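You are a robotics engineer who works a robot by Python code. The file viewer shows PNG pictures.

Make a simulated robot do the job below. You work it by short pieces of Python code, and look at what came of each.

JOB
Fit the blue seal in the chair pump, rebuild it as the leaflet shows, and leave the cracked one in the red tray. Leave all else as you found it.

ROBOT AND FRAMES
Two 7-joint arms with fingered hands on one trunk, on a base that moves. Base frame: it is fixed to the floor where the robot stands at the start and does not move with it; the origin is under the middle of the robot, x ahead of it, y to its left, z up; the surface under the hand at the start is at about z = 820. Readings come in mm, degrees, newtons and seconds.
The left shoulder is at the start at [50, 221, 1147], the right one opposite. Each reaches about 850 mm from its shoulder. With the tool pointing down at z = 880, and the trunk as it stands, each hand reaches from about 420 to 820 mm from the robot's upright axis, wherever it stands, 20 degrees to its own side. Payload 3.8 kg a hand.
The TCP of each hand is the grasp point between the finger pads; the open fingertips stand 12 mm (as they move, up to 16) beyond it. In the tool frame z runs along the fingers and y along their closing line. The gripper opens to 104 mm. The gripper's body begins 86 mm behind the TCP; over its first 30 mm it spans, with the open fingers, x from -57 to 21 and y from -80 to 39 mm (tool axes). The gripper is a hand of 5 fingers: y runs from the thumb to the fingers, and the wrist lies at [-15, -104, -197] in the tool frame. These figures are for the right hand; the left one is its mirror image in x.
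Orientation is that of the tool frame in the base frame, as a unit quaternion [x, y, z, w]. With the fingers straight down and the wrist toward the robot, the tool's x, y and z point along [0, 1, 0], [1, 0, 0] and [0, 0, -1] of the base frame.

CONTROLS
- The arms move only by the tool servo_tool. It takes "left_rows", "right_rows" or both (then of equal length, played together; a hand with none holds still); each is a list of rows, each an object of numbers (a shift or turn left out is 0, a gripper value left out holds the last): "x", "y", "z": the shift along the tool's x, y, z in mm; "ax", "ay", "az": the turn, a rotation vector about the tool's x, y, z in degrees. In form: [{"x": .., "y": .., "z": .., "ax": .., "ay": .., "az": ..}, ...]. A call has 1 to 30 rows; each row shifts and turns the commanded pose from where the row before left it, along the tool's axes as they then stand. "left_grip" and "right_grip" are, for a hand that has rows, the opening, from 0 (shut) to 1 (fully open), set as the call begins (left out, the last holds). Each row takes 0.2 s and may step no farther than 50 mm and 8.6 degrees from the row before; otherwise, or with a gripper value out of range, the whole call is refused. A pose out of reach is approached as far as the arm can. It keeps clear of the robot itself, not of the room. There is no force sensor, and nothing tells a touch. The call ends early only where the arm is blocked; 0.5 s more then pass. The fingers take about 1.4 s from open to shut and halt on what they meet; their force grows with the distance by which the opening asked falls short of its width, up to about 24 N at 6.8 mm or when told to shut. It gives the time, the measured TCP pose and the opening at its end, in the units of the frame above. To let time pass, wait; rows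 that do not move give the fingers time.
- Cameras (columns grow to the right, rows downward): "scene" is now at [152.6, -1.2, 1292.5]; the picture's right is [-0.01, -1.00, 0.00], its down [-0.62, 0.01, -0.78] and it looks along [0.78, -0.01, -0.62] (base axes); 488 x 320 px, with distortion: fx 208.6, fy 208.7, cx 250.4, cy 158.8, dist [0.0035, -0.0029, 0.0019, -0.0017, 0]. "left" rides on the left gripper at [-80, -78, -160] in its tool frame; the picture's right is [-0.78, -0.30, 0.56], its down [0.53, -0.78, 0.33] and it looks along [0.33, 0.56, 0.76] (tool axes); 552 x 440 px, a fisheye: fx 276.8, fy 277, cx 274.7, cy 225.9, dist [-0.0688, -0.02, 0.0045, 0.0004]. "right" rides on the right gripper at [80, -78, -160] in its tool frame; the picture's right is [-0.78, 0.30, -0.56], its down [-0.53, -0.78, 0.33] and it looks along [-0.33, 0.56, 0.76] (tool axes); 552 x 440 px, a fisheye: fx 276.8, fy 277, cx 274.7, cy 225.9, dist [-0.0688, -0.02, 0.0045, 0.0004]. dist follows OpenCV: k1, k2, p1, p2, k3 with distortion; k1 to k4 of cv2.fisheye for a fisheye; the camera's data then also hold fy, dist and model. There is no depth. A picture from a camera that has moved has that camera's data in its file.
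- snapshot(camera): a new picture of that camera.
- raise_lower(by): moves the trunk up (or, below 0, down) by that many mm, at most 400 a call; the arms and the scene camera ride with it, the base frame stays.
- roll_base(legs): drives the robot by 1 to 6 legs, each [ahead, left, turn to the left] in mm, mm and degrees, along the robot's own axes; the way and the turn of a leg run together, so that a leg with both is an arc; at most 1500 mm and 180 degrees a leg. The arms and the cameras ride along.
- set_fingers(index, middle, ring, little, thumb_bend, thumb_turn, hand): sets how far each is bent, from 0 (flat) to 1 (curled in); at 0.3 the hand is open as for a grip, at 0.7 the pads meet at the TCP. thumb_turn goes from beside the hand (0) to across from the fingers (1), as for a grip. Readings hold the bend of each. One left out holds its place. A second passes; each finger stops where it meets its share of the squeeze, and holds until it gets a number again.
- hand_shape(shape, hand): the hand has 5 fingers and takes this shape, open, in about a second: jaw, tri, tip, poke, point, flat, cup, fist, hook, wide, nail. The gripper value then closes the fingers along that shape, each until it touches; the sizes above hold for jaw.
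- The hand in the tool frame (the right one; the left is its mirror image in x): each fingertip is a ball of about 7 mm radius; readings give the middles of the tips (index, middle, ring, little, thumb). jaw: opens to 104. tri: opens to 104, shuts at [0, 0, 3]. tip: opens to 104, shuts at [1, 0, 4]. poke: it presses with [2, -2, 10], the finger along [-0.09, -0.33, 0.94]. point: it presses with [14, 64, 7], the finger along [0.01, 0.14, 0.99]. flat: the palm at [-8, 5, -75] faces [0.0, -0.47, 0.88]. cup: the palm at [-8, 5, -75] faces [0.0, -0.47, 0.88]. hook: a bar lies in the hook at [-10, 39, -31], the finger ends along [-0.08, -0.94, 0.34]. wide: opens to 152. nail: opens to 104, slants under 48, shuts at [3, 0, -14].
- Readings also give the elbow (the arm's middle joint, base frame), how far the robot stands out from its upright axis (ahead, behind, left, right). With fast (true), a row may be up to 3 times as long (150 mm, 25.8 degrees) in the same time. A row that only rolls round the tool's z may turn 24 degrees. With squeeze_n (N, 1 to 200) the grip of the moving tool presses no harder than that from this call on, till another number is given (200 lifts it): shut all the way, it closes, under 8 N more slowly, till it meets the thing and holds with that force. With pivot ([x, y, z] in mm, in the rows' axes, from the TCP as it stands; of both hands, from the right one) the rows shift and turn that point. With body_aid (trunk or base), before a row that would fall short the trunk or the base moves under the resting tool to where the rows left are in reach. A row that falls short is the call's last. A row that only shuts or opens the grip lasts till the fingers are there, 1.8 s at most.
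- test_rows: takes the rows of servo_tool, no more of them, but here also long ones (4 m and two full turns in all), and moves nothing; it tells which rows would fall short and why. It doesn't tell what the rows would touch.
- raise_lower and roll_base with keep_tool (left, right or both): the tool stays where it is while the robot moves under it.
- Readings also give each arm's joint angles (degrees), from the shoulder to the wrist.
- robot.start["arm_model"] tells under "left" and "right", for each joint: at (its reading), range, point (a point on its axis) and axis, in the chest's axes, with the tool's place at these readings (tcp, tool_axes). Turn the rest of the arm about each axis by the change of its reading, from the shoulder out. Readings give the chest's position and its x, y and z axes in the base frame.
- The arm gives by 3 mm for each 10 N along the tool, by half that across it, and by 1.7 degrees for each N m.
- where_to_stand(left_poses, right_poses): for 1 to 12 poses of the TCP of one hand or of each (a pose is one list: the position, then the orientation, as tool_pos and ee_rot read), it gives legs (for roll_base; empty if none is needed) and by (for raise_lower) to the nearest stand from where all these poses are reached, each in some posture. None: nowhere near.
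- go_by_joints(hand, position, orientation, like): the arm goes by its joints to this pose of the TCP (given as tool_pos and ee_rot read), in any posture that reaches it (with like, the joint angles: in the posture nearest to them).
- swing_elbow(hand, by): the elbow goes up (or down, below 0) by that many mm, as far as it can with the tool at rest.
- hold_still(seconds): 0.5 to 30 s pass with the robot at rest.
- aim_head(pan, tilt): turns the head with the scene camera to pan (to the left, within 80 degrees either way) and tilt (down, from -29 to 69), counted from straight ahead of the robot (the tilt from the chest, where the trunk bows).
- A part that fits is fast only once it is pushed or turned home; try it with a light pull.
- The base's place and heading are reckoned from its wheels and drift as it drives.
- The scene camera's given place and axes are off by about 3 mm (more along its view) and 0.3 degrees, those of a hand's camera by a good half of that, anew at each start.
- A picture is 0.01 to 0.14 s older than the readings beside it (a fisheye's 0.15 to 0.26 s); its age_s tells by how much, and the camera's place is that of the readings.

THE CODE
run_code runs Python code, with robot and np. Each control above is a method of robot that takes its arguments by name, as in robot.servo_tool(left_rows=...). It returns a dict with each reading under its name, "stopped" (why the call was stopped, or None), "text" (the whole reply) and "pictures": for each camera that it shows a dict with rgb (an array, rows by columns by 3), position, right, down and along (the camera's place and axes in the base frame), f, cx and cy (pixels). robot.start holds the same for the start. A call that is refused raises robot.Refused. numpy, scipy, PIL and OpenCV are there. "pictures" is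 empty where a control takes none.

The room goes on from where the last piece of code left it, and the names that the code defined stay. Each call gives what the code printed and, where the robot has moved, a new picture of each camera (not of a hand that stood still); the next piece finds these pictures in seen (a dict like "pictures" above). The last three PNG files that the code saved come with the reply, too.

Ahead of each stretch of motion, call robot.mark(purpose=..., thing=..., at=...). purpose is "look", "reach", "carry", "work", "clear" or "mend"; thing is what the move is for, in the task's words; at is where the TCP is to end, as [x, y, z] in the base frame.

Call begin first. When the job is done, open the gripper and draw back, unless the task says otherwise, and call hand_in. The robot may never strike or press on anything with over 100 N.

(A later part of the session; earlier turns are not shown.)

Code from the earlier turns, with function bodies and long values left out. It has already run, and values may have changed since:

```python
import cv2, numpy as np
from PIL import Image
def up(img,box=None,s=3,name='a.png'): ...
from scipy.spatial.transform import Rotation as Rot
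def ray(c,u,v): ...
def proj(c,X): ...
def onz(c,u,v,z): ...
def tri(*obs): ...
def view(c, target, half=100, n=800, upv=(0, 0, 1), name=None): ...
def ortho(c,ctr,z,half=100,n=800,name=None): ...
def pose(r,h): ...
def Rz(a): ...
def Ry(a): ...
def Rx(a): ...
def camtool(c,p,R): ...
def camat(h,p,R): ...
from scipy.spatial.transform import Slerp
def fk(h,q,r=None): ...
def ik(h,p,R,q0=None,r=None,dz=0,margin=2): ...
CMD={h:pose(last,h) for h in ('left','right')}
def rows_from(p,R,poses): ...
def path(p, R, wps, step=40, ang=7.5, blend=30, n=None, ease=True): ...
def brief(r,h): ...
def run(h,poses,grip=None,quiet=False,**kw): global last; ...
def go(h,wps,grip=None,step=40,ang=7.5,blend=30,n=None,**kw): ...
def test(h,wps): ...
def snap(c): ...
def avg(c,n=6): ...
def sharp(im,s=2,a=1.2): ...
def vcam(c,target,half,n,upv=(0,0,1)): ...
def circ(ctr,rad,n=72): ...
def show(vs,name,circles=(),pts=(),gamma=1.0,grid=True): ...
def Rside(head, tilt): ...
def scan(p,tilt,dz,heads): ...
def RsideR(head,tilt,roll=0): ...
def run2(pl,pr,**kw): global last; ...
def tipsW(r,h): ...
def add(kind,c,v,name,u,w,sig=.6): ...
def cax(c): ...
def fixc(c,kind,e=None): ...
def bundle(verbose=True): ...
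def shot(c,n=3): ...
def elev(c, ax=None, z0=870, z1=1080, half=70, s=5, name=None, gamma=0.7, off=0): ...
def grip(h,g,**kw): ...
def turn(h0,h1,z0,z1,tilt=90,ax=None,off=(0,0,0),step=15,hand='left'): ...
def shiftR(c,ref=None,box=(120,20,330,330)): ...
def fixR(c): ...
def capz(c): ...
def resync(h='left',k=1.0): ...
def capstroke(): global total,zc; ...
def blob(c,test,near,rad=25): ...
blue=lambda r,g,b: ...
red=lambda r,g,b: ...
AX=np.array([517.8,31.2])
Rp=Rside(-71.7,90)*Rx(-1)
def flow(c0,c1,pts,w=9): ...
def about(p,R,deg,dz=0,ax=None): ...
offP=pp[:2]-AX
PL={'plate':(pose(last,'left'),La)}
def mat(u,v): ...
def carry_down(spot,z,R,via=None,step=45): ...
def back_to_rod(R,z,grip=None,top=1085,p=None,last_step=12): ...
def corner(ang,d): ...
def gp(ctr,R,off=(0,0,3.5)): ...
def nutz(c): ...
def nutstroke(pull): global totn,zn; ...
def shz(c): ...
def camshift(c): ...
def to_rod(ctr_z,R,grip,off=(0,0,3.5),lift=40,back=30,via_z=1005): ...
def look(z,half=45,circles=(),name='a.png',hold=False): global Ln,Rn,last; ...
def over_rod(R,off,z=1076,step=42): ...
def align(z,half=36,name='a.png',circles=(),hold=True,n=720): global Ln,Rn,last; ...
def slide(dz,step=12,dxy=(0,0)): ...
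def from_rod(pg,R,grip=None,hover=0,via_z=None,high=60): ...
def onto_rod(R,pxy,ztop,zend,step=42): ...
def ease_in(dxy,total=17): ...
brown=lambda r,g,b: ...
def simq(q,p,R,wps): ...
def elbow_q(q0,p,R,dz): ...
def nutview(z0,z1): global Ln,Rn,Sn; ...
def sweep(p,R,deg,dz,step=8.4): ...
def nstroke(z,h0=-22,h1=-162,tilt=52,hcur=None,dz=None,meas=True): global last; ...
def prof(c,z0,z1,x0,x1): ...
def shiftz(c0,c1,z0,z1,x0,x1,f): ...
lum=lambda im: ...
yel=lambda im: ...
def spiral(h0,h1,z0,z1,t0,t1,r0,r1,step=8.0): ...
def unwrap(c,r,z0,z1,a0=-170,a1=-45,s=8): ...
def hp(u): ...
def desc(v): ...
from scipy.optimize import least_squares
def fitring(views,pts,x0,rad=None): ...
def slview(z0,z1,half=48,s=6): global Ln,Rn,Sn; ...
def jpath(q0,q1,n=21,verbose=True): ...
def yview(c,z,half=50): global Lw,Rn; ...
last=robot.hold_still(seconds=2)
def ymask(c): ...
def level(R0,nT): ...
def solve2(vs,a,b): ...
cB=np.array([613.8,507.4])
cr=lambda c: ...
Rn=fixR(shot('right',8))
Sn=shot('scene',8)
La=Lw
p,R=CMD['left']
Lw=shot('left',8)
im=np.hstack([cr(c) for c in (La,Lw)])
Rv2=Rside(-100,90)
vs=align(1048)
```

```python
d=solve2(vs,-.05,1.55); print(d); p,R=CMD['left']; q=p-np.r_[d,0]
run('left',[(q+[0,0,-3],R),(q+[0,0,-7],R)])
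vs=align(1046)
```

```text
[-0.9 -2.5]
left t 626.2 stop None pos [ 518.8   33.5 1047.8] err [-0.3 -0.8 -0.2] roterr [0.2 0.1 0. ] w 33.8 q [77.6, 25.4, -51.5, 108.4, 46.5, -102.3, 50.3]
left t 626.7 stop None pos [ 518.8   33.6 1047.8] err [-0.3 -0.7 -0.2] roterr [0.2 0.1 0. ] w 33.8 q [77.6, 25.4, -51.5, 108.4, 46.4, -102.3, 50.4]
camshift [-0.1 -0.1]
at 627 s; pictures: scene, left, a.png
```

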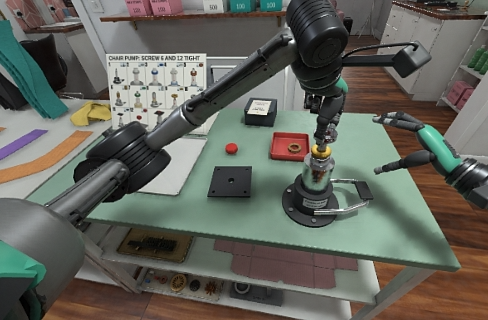

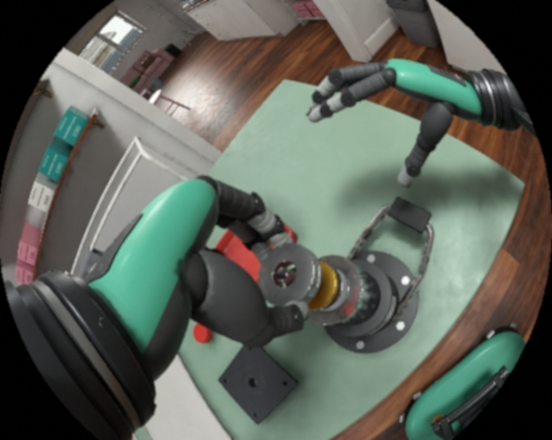

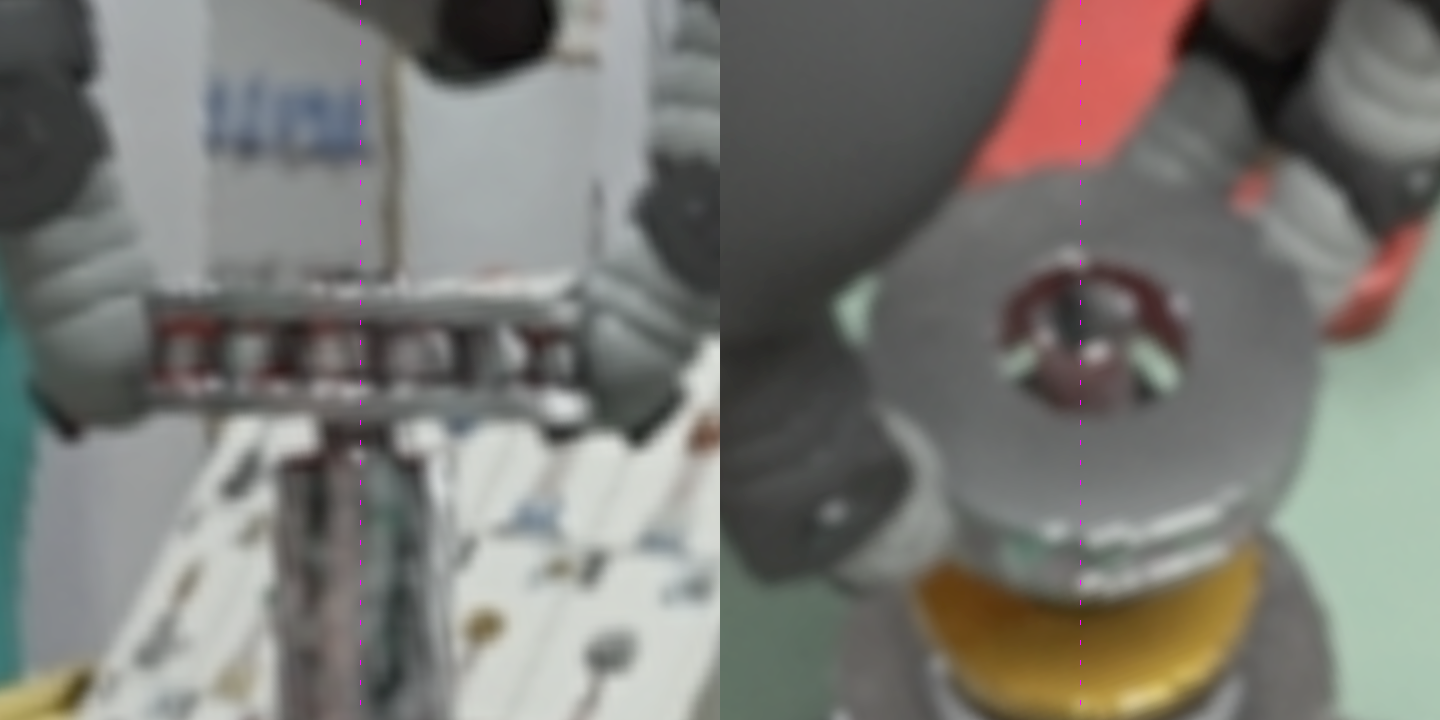

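```python
p,R=CMD['left']; q=p-[.4,0,0]
run('left',[(q+[0,0,-z_],R) for z_ in (1.2,3.5,6.5,11,18,25,30,32.5,33.8)]); print(last['left_fingertips'])
vs=align(1012,hold=True)
```

```text
left t 628.6 stop None pos [ 517.6   34.5 1015.4] err [-1.1  0.2  1.2] roterr [0.2 0.1 0. ] w 33.8 q [73.7, 27.1, -53.2, 110.2, 43.6, -99.2, 51.0]
[[-8.1, 23.5, 4.3], [9.3, 21.3, 4.0], [25.3, -3.7, -65.3], [37.2, -6.2, -70.1], [0.2, -25.1, 2.7]]
left t 629.1 stop None pos [ 517.5   34.5 1015.4] err [-1.2  0.2  1.2] roterr [0.2 0.1 0. ] w 33.8 q [73.7, 27.1, -53.2, 110.2, 43.6, -99.2, 51.0]
camshift [ 0.  -0.1]
at 629 s; pictures: scene, left, a.png
```

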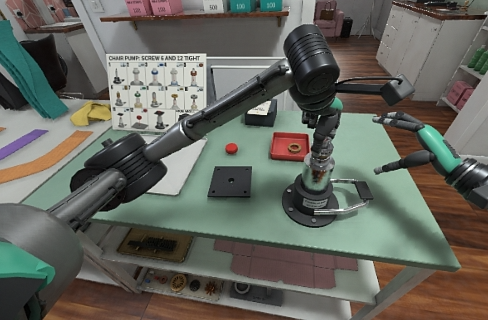

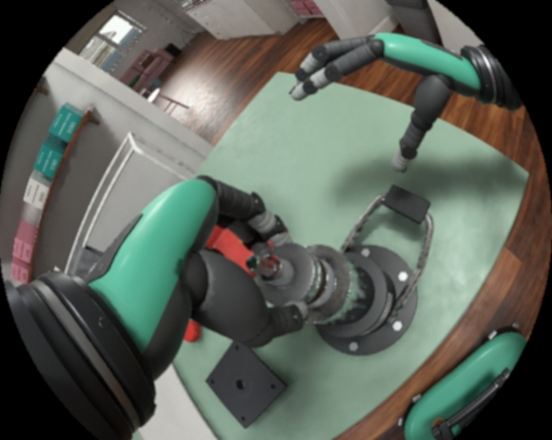

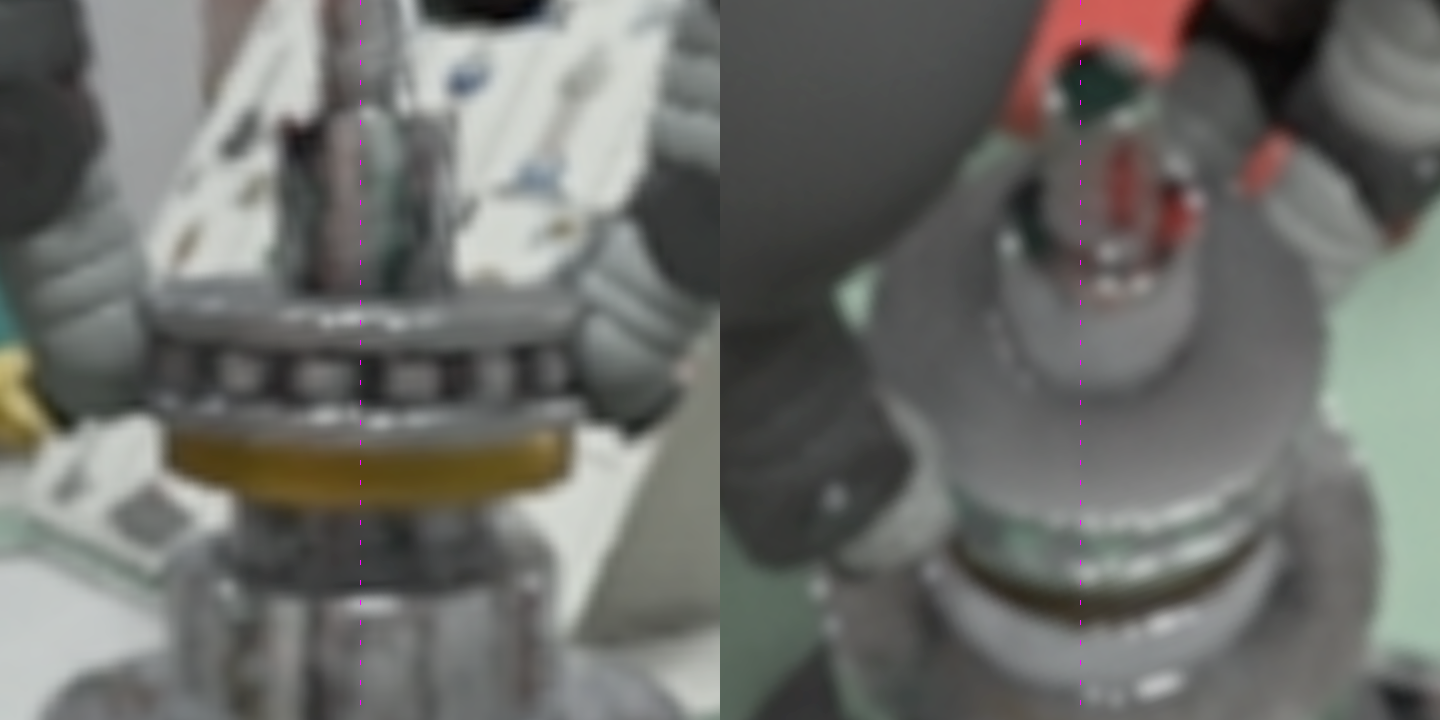

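```python
robot.mark(purpose="clear",thing="bearing",at=[float(v) for v in CMD['left'][0]])
run('left',[CMD['left']],grip=.6,quiet=True)
print(offP, desc(Rp), Rp.as_matrix().round(3))
cP=np.array([509.8,262.3]); pP=np.r_[cP+offP[:2],829.5]
p,R=CMD['left']
robot.mark(purpose="reach",thing="seat plate",at=[float(v) for v in pP])
wps=[(p+[0,0,68],R),([512,150,1070],Slerp([0,1],Rot.concatenate([R,Rp]))(.5)),(pP+[0,-6,130],Rp),(pP+[0,0,60],Rp)]
print(simq(np.array(last['left_joint angles']),p,R,wps))
go('left',wps,grip=.9,step=42,blend=28)
last=robot.hand_shape(shape='wide',hand='left'); print(last['left_fingertips'])
def sq(c,h,z,half=60):
    a=np.radians(h); u=np.array([np.cos(a),np.sin(a),0]); v=np.array([-np.sin(a),np.cos(a),0]); t=np.linspace(-half,half,9)
    return [np.r_[c,z]+s*half*u+k*v for s in (-1,1) for k in t]+[np.r_[c,z]+s*half*v+k*u for s in (-1,1) for k in t]
Lw=shot('left',4); Sn=shot('scene',5)
show([vcam(Lw,[*cP,838],105,700),vcam(Sn,[*cP,838],105,700)],'a.png',circles=[([*cP,838.5],9.3)],pts=sq(cP,18.8,838.5),gamma=.6)
```

```text
[-3.8 -4.4] R(head 18.3, tilt 89.0) [[-0.3  0.9  0. ]
 [ 0.9  0.3  0. ]
 [-0.   0.  -1. ]]
[ 47.  61. -45. 121.  35. -84.  66.]
left t 633.5 stop None pos [505.6 258.7 890.1] err [-0.4  0.8  0.6] roterr [-0.1 -0.1 -0.3] w 94.9 q [50.3, 63.1, -48.9, 121.7, 36.5, -82.7, 67.9]
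[[-5.6, 83.2, -13.8], [11.0, 81.7, -11.6], [27.3, 78.9, -14.0], [46.0, 69.7, -30.2], [-0.2, -83.1, -13.6]]
at 634 s; pictures: scene, left, a.png
```

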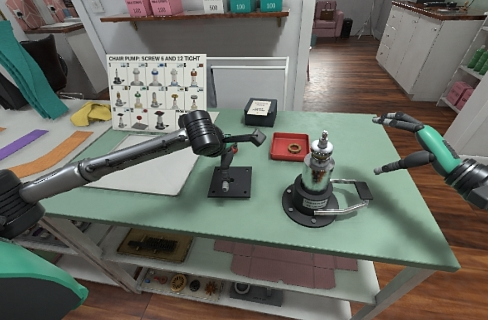

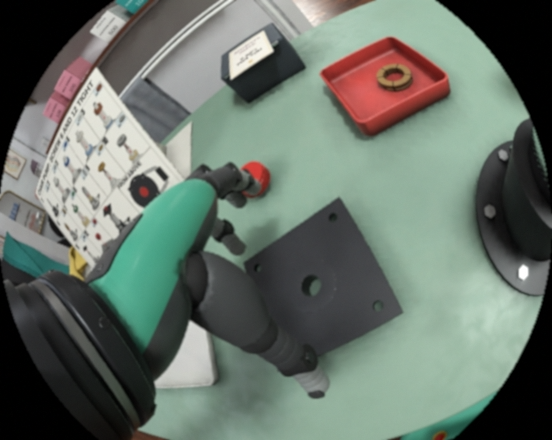

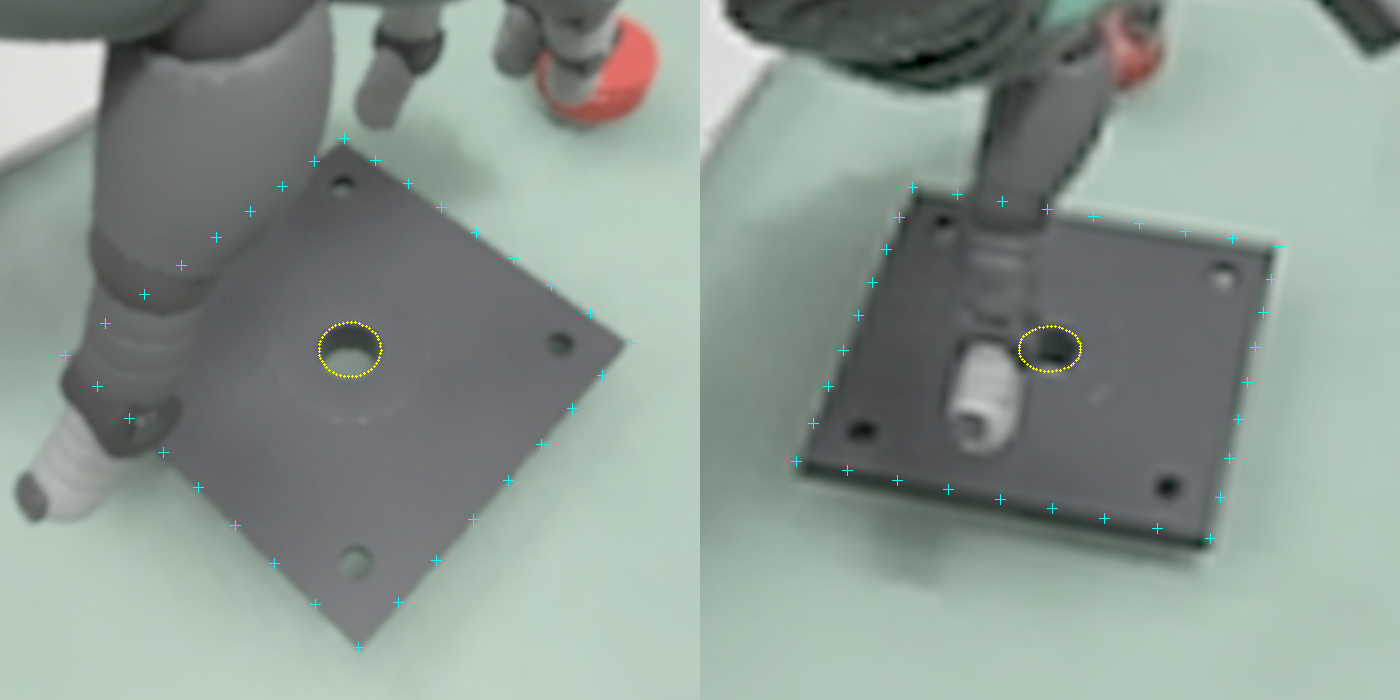

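```python
pP=np.r_[cP+offP[:2],829.0]
go('left',[(pP,Rp)],step=17)
grip('left',0,squeeze_n=200); print(tipsW(last,'left').round(1))
Lw=shot('left',4); Rn=fixR(shot('right',4))
show([vcam(Lw,[*cP,838],105,700),vcam(Rn,[*cP,838],105,700)],'a.png',circles=[([*cP,838.5],9.3)],pts=sq(cP,18.8,838.5),gamma=.6)
Image.fromarray(np.hstack([PL['plate'][1]['rgb'],Lw['rgb']])).resize((1656,660),Image.BICUBIC).save('b.png')
```

```text
left t 635.8 stop None pos [507.1 258.6 828. ] err [ 1.1  0.7 -1. ] roterr [ 0.   0.  -0.2] w 151.7 q [44.5, 61.2, -52.3, 117.6, 29.0, -76.1, 70.5]
left t 638.3 stop None pos [505.2 258.3 828.8] err [-0.8  0.4 -0.2] roterr [ 0.1 -0.3 -0.3] w 121.4 q [44.4, 61.3, -52.3, 117.9, 28.8, -76.0, 70.6]
 tips [[-5.2, 69.2, -3.8], [12.5, 67.5, -0.2], [28.1, 68.0, -3.9], [43.0, 61.0, -22.1], [-0.4, -61.2, -0.8]] [0.25, 0.25, 0.25, 0.27, 0.14, 0.98]
 tipsW [[572.5, 274.7, 834.2], [565.5, 291.0, 830.5], [447.1, 239.0, 828.2]]
[[572.5 274.7 834.2]
 [565.5 291.  830.5]
 [561.1 306.  834.2]
 [549.4 317.9 852.3]
 [447.1 239.  828.2]]
at 638 s; pictures: scene, left, a.png, b.png
```

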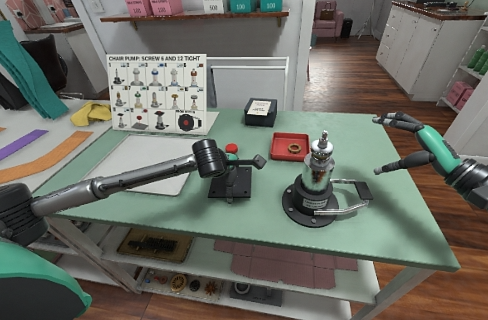

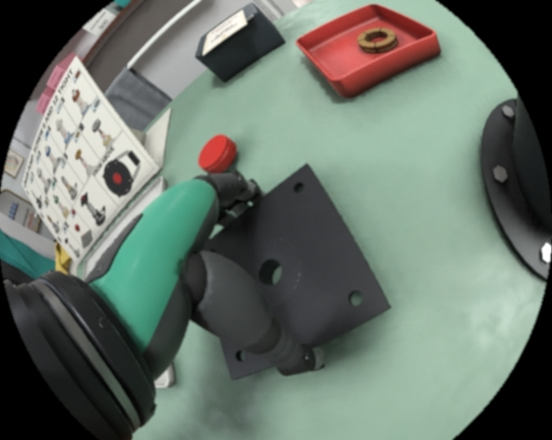

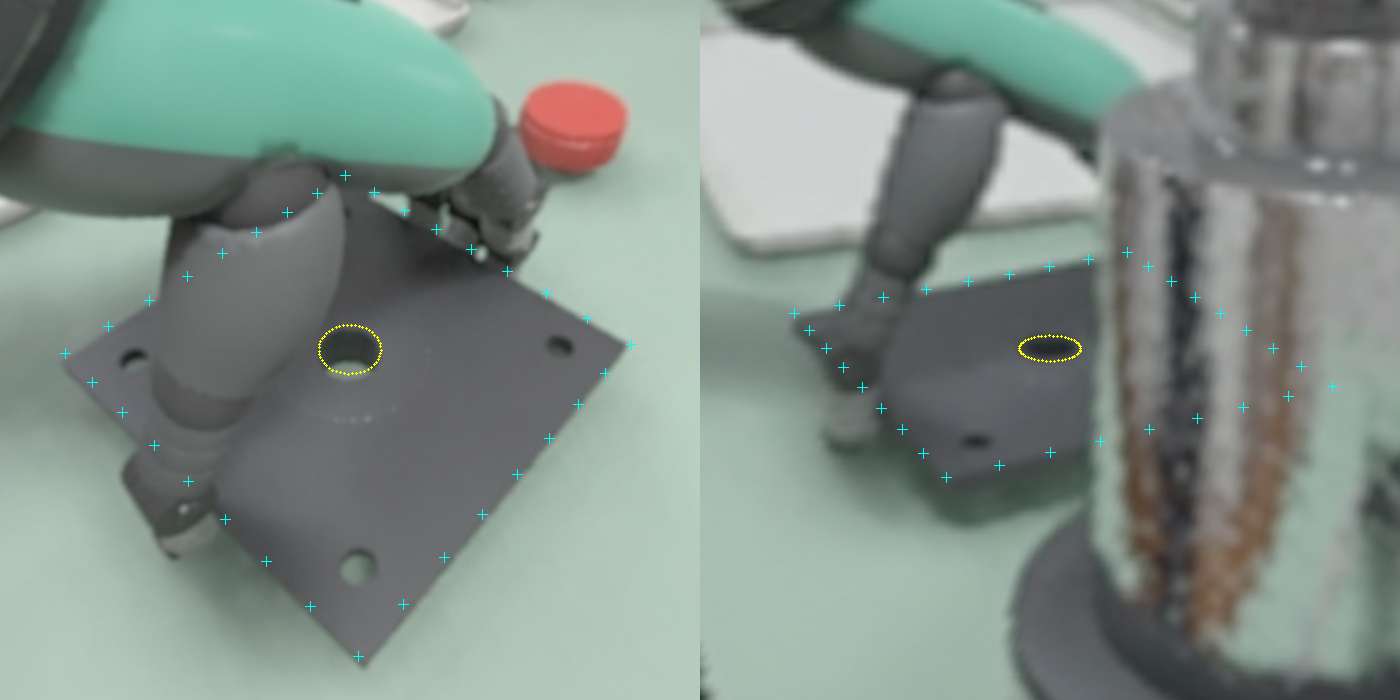

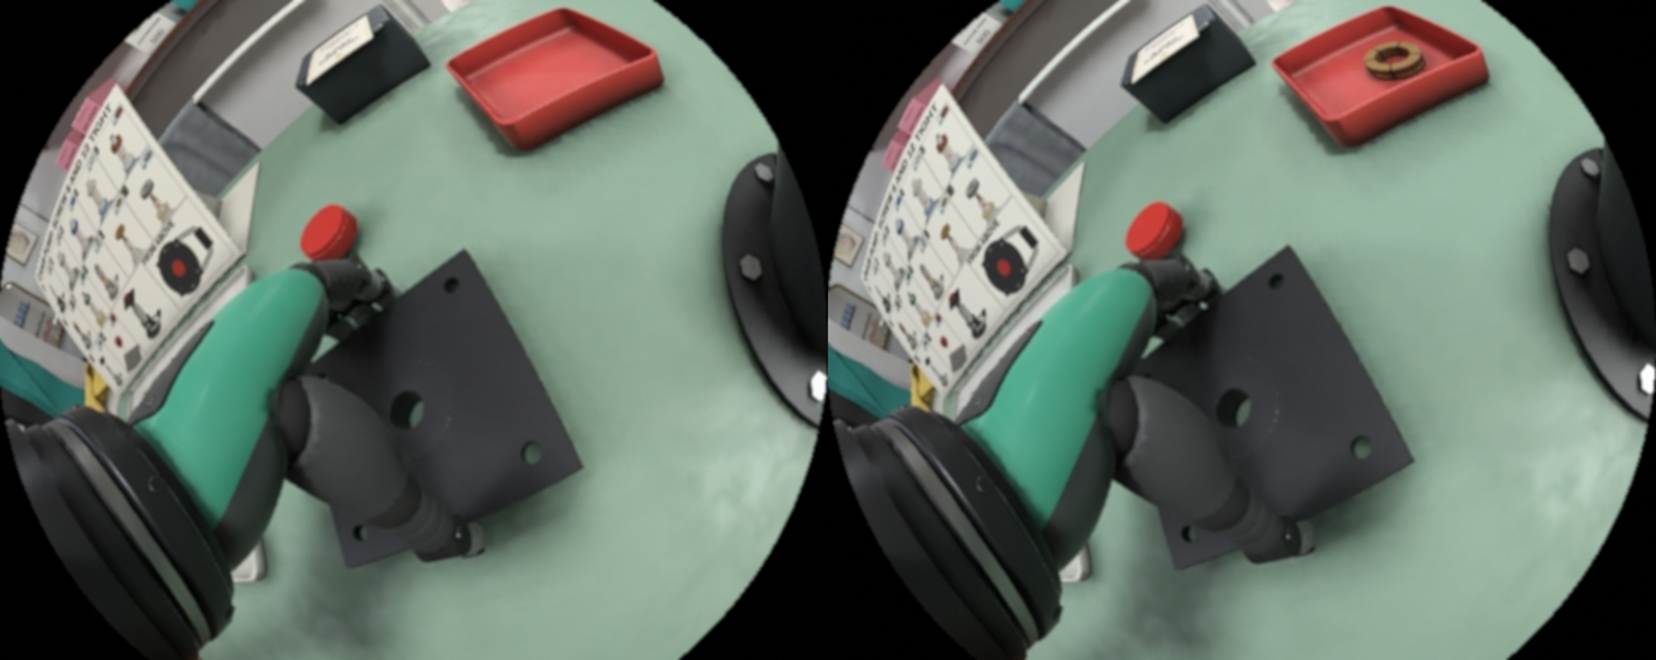

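```python
robot.mark(purpose="carry",thing="seat plate",at=[514,26.8,1027.5])
La=Lw
p,R=CMD['left']; run('left',[(p+[0,0,d],R) for d in (2,6,11,17,24)]); print(last['left_fingertips'])
last=robot.hold_still(seconds=.5); print(last['left_fingertips'])
Lw=shot('left',4); Rn=fixR(shot('right',4))
show([vcam(Lw,[*cP,856],105,700),vcam(Rn,[*cP,856],105,700)],'a.png',circles=[([*cP,856],9.3)],pts=sq(cP,18.8,856),gamma=.6)
Image.fromarray(np.hstack([La['rgb'][140:400,180:420],Lw['rgb'][140:400,180:420]])).resize((1440,780),Image.BICUBIC).save('b.png')
```

```text
left t 639.8 stop None pos [505.3 258.4 852.9] err [-0.7  0.5 -0.1] roterr [-0.2  0.1 -0.3] w 119.1 q [46.2, 62.0, -50.3, 119.6, 32.0, -78.9, 69.3]
[[-6.0, 67.8, -3.4], [10.0, 68.1, -1.3], [27.6, 67.7, -4.4], [43.0, 61.0, -22.1], [-0.3, -61.6, -0.4]]
[[-6.0, 67.8, -3.4], [10.0, 68.1, -1.3], [27.6, 67.7, -4.4], [43.0, 61.0, -22.1], [1.1, -62.3, 1.0]]
at 640 s; pictures: scene, left, a.png, b.png
```

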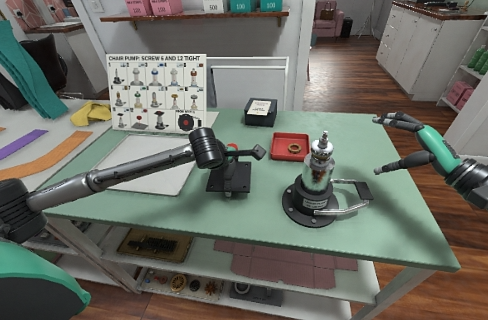

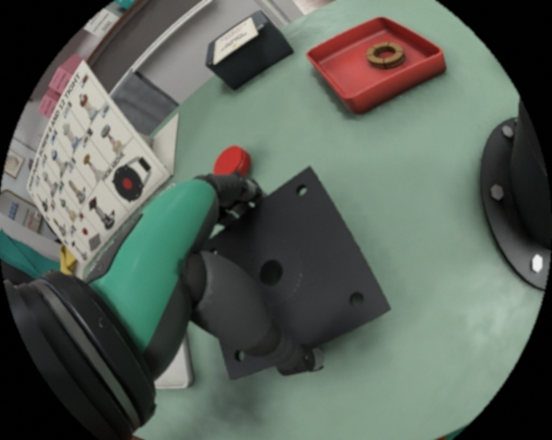

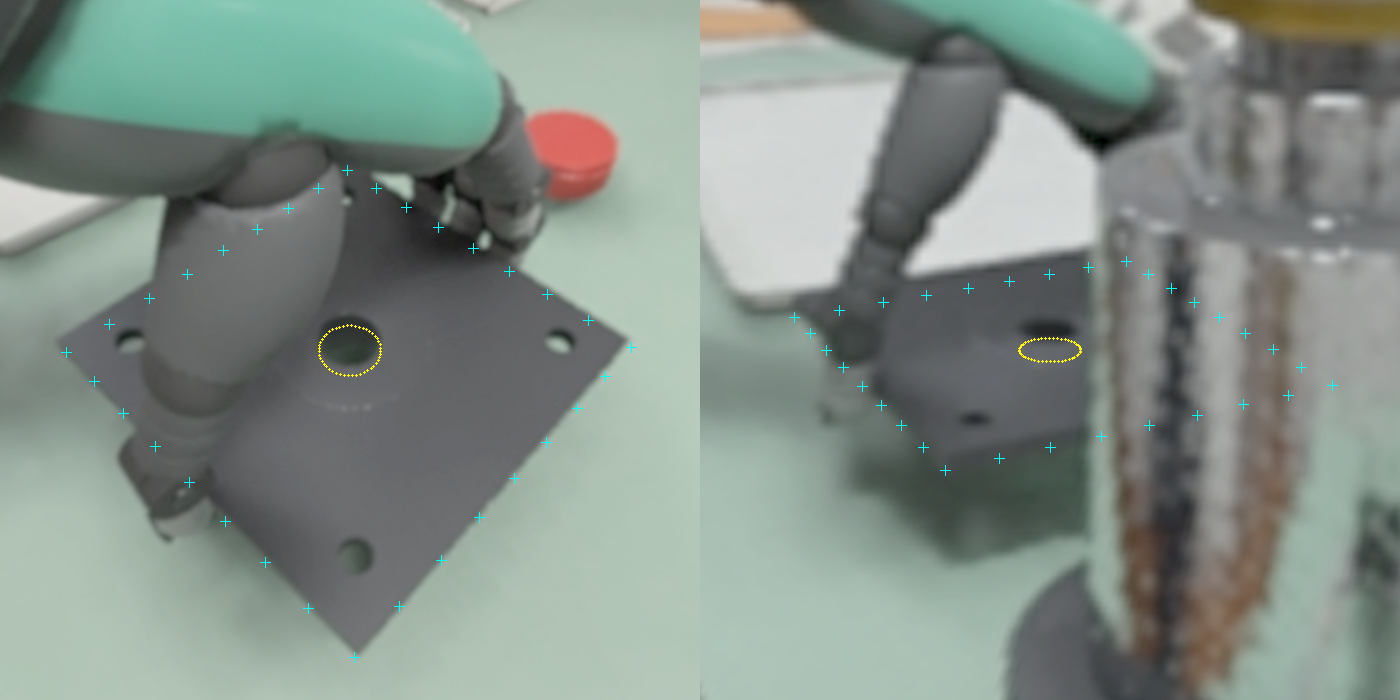

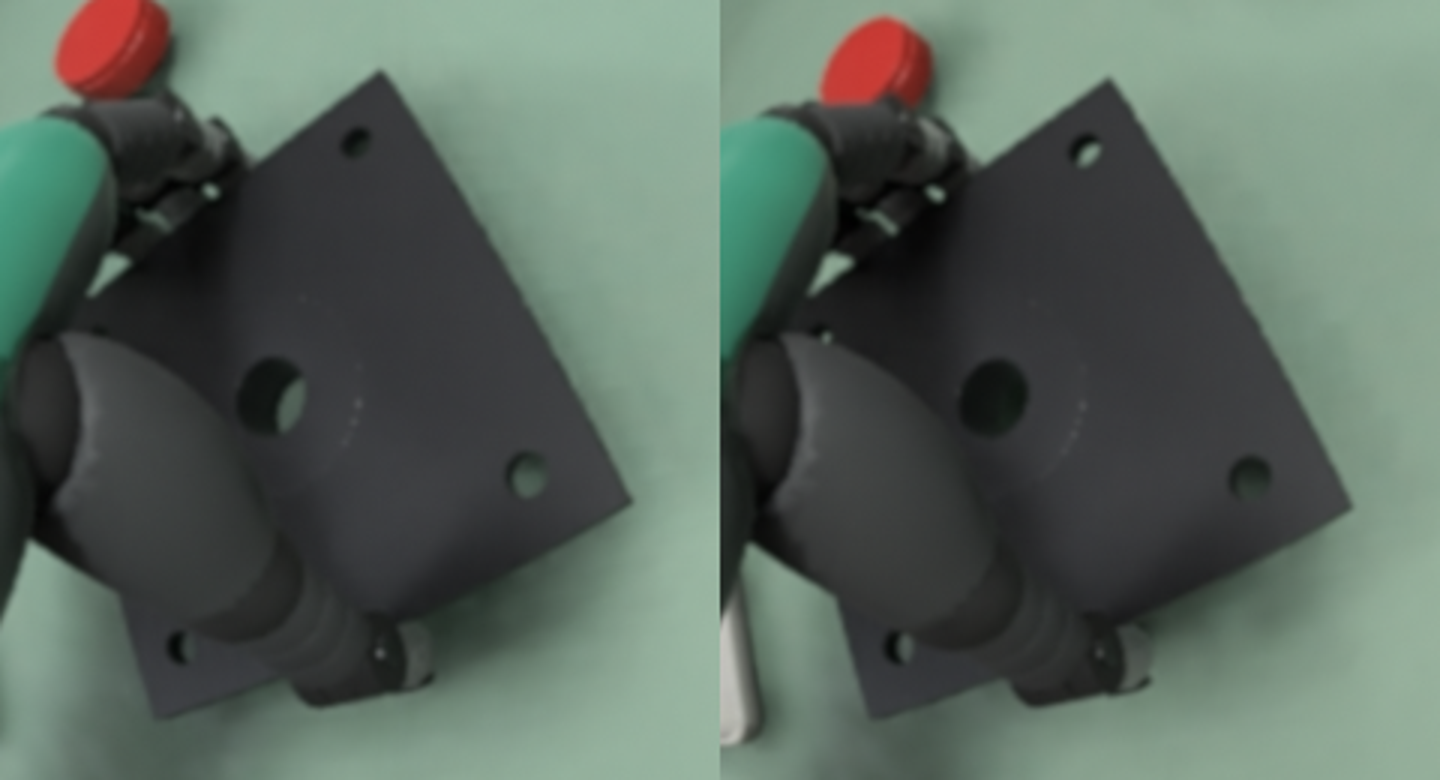

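```python
p,R=CMD['left']; pt=np.r_[AX+offP[:2],1080]
ps=path(p,R,[(p+[1,-14,130],R),(pt+[-3,150,4],R),(pt+[0,14,1],R)],step=30,blend=70)
ps+=[(pt+[0,4,0],R),(pt,R),(pt+[0,0,-4],R)]; ps+=path(*ps[-1],[(pt+[0,0,-25],R)],step=9)
P=np.array([a for a,b in ps]); d_=np.linalg.norm(P[:,:2]-pt[:2],axis=1); print('min z within 135 mm',P[(d_<135)&(d_>3),2].min())
run('left',ps); print(last['left_fingertips'])
vs=align(1052,half=36)
Rn=fixR(shot('right',4)); elev(Rn,z0=990,z1=1090,half=95,s=7,name='b.png');
```

```text
min z within 135 mm 1079.174730103815
left t 645.7 stop None pos [ 511.9   25.7 1056.7] err [-2.1 -1.1  1.7] roterr [-0.2  0.1 -0.3] w 118.3 q [106.1, 25.7, -82.4, 104.7, 61.7, -102.0, 91.1]
[[-6.0, 67.8, -3.4], [10.9, 67.3, -0.4], [27.7, 66.7, -4.1], [43.0, 61.0, -22.1], [0.6, -62.4, 0.2]]
left t 646.2 stop None pos [ 512.    25.7 1056.7] err [-2.  -1.1  1.7] roterr [-0.2  0.1 -0.3] w 117.8 q [106.1, 25.7, -82.4, 104.6, 61.7, -102.0, 91.1]
camshift [-0.6 -0.2]
at 646 s; pictures: scene, left, a.png, b.png
```

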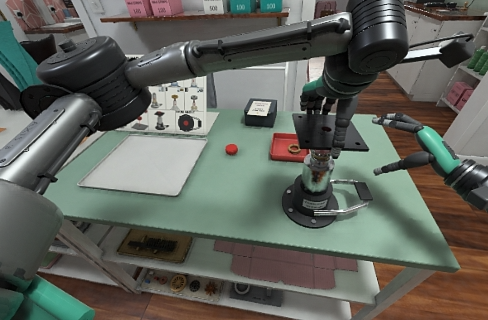

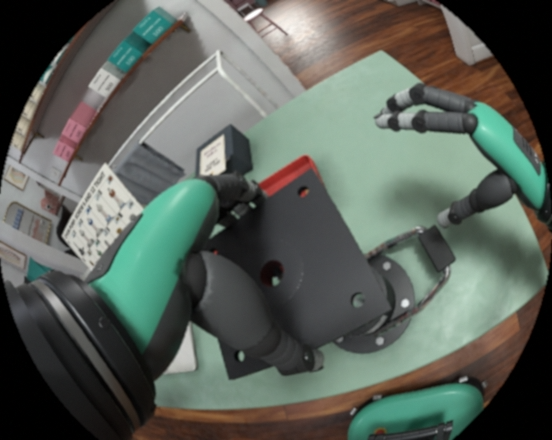

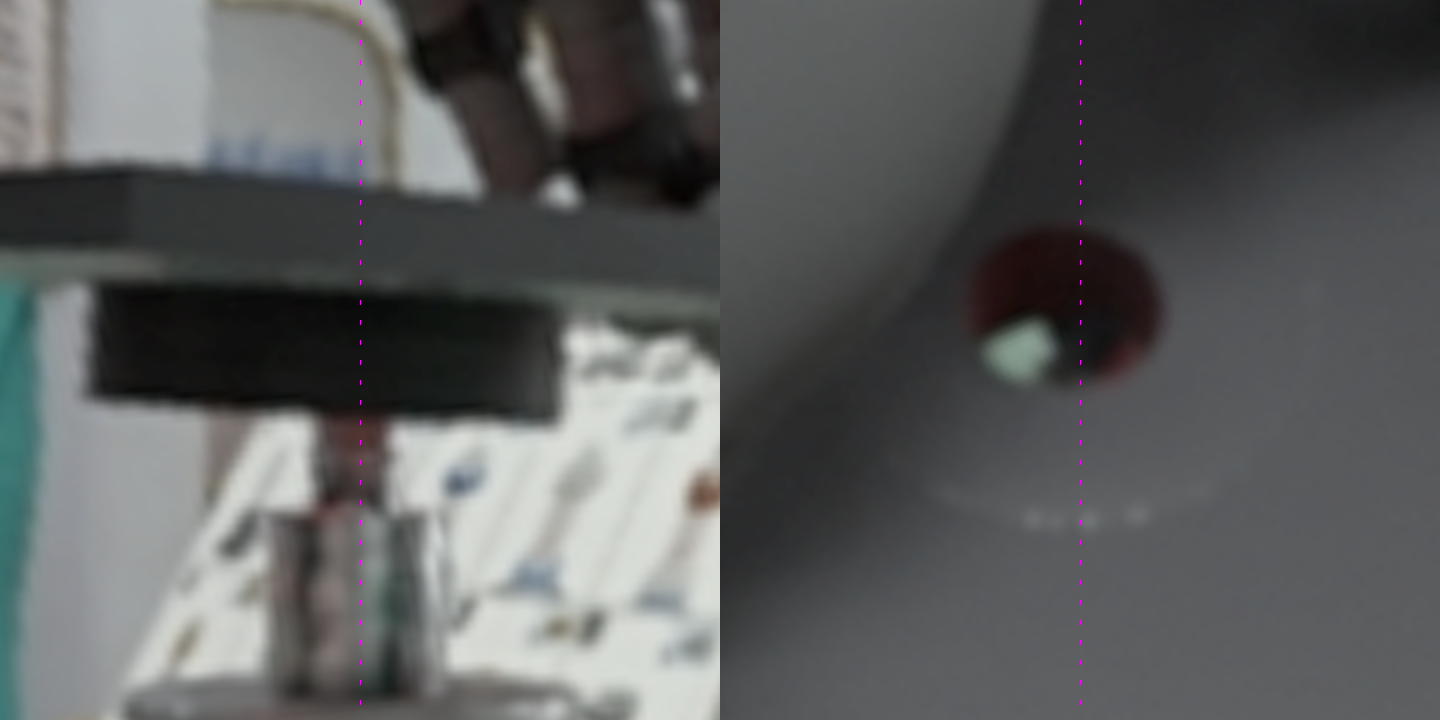

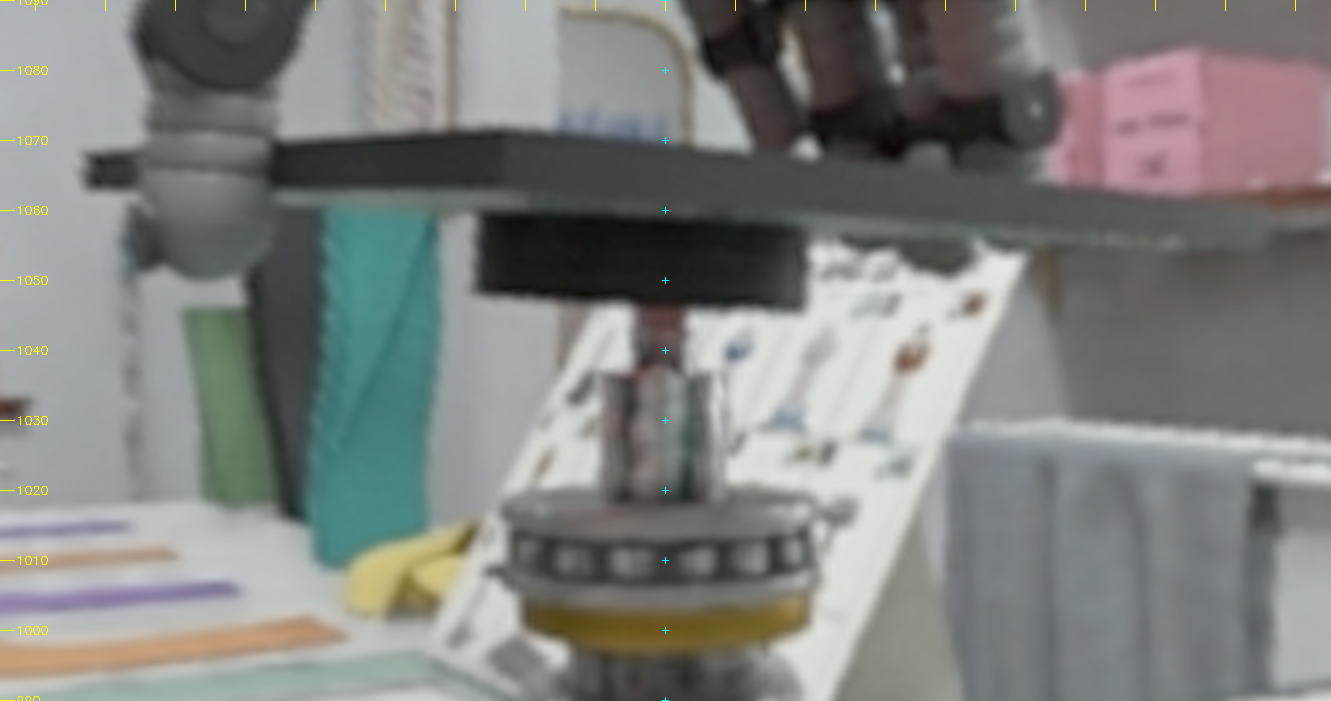

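```python
Ln=shot('left',10); Sn=shot('scene',10)
g=lambda im,ga=.55:(255*(im/255.)**ga).astype(np.uint8)
Image.fromarray(g(cv2.resize(Ln['rgb'][150:400,190:420],None,fx=5,fy=5,interpolation=cv2.INTER_CUBIC))).save('a.png')
v=vcam(Ln,[*AX,1058],16,700); Image.fromarray(np.clip((v['rgb']/255.)**.5*330,0,255).astype(np.uint8)).save('b.png')
```

```text
at 646 s; pictures: a.png, b.png
```

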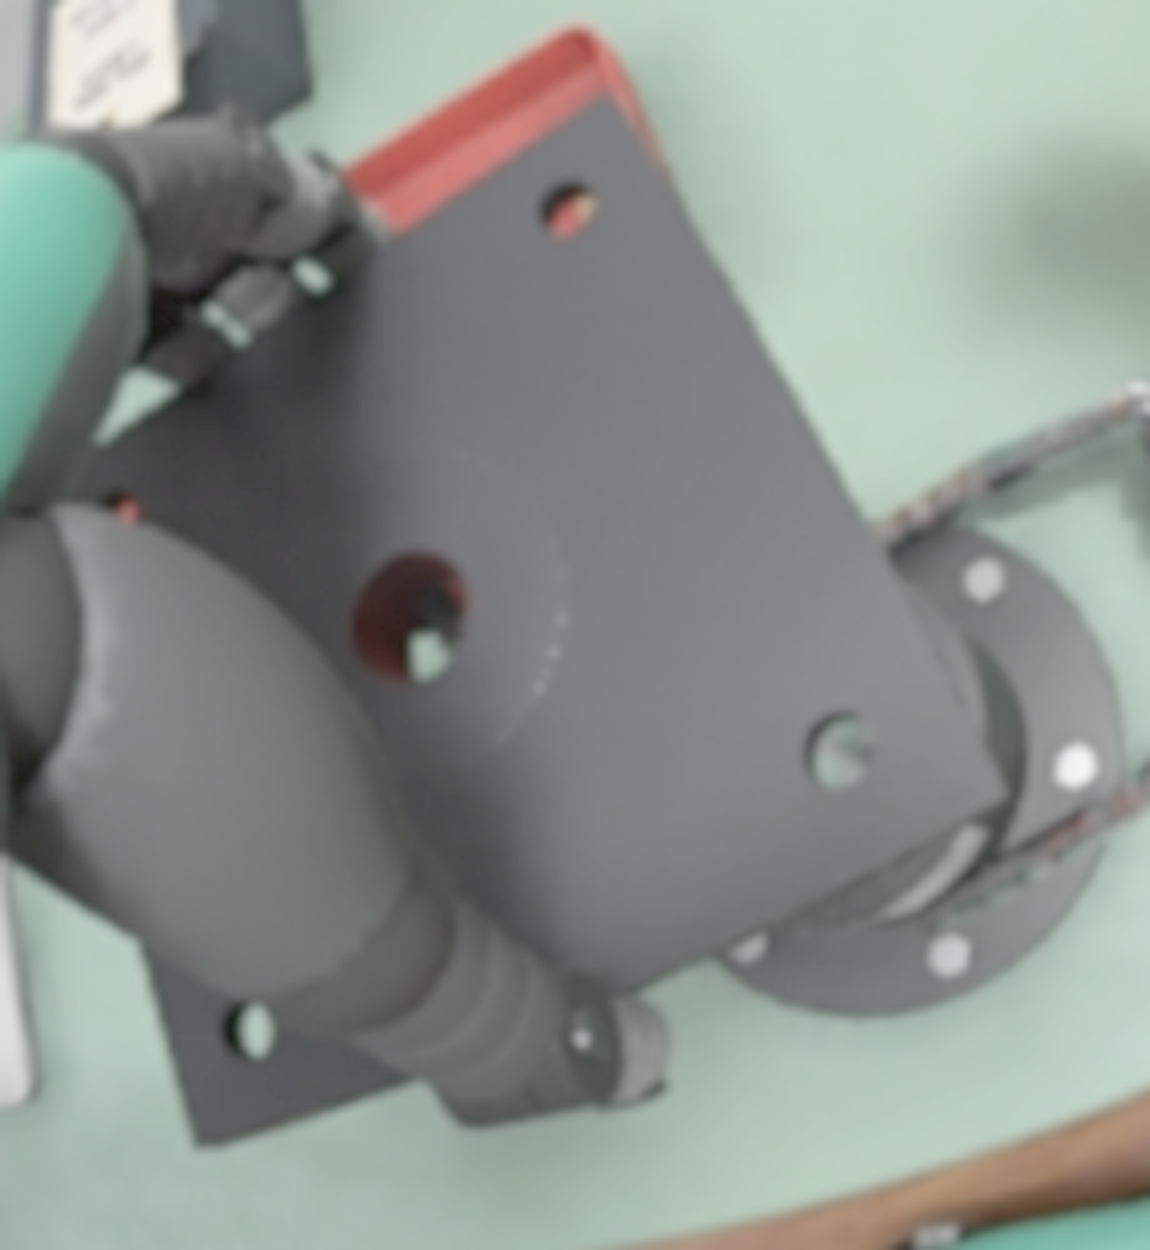

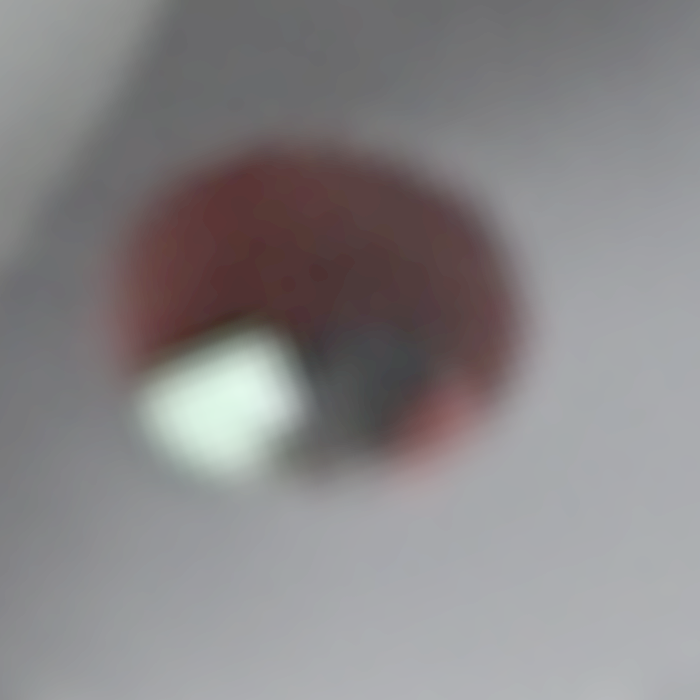

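```python
def elev_pt(c,px,py,half=95,s=7,z1=1090):
    v=AX-c['position'][:2]; v=v/np.linalg.norm(v); rt=np.array([v[1],-v[0]]); u=px/s-half
    return proj(c,np.r_[AX+u*rt,z1-py/s])
def plate_pts(x):
    Rr=Rot.from_rotvec([x[3],x[4],0])*Rz(x[5]); return lambda a,b,c=0:x[:3]+Rr.apply([a,b,c])
Lp=lambda px,py:np.array([190+(px+.5)/5-.5,150+(py+.5)/5-.5])
obsL=[((60,-60,0),Lp(608,90)),((-60,-60,0),Lp(1008,795)),((-60,60,0),Lp(198,1152)),((0,0,0),Lp(410,618))]
obsR=[((-60,-60,0),(505,128)),((-60,60,0),(84,154)),((60,-60,0),(1275,205)),((-60,-60,-6),(505,187)),((-60,60,-6),(84,189)),((60,-60,-6),(1272,243))]
def res(x):
    f=plate_pts(x); o=[proj(Ln,f(*a))-u for a,u in obsL]+[(proj(Rn,f(*a))+[-.6,-.2]-elev_pt(Rn,*u))*[.5,1.5] for a,u in obsR]
    return np.concatenate(o)
s=least_squares(res,[514,30,1065,0,0,18.]); xp=s.x; print(xp.round(3),np.degrees(xp[3:5]).round(2),s.fun.round(1))
print('hub bottom centre',plate_pts(xp)(0,0,-18.5).round(1), 'left right',vs[1]['right'].round(2))
```

```text
[ 515.    29.4 1064.5    0.1    0.    19.6] [3.1 2. ] [ 0.2 -0.9 -0.1  0.4 -0.2  0.3 -0.2 -0.   0.7 -1.  -0.3 -0.7 -0.3 -0.6  0.3  1.  -0.5  0.8 -0.4  0.9]
hub bottom centre [ 514.4   30.4 1046. ] left right [ 0.9 -0.5  0. ]
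at 646 s; pictures: none, as the robot has not moved
```

```python
p,R=CMD['left']; ctop=np.array([AX[0]-3.5,AX[1]+.1,1064.5])
dR=Rz(-1.3)*Rot.from_rotvec([xp[3],xp[4],0]).inv()
p2=np.r_[AX,1059.5]+dR.apply(p-ctop); R2_=dR*R
run('left',[((p+p2)/2,Slerp([0,1],Rot.concatenate([R,R2_]))(.5)),(p2,R2_)]); print(last['left_fingertips'],p2)
vs=align(1045,half=36)
Rn=fixR(shot('right',4)); elev(Rn,z0=990,z1=1090,half=95,s=7,name='b.png')
Ln=shot('left',10); v=vcam(Ln,[*AX,1055],16,700); Image.fromarray(np.clip((v['rgb']/255.)**.5*330,0,255).astype(np.uint8)).save('c.png')
```

```text
left t 646.9 stop None pos [ 514.9   25.6 1052.8] err [-2.8 -0.6  2.5] roterr [0.1 0.2 0.1] w 117.8 q [104.8, 27.9, -82.0, 107.0, 59.8, -98.9, 92.2]
[[-6.0, 67.8, -3.4], [10.9, 67.3, -0.4], [27.6, 66.2, -4.3], [43.0, 61.0, -22.1], [0.7, -61.3, 0.8]] [ 517.7   26.2 1050.3]
left t 647.4 stop None pos [ 514.8   25.6 1052.7] err [-2.9 -0.6  2.4] roterr [0.2 0.1 0.2] w 118.3 q [104.8, 27.9, -82.0, 106.9, 59.9, -98.9, 92.2]
camshift [-0.6 -0.2]
at 647 s; pictures: scene, left, a.png, b.png, c.png
```

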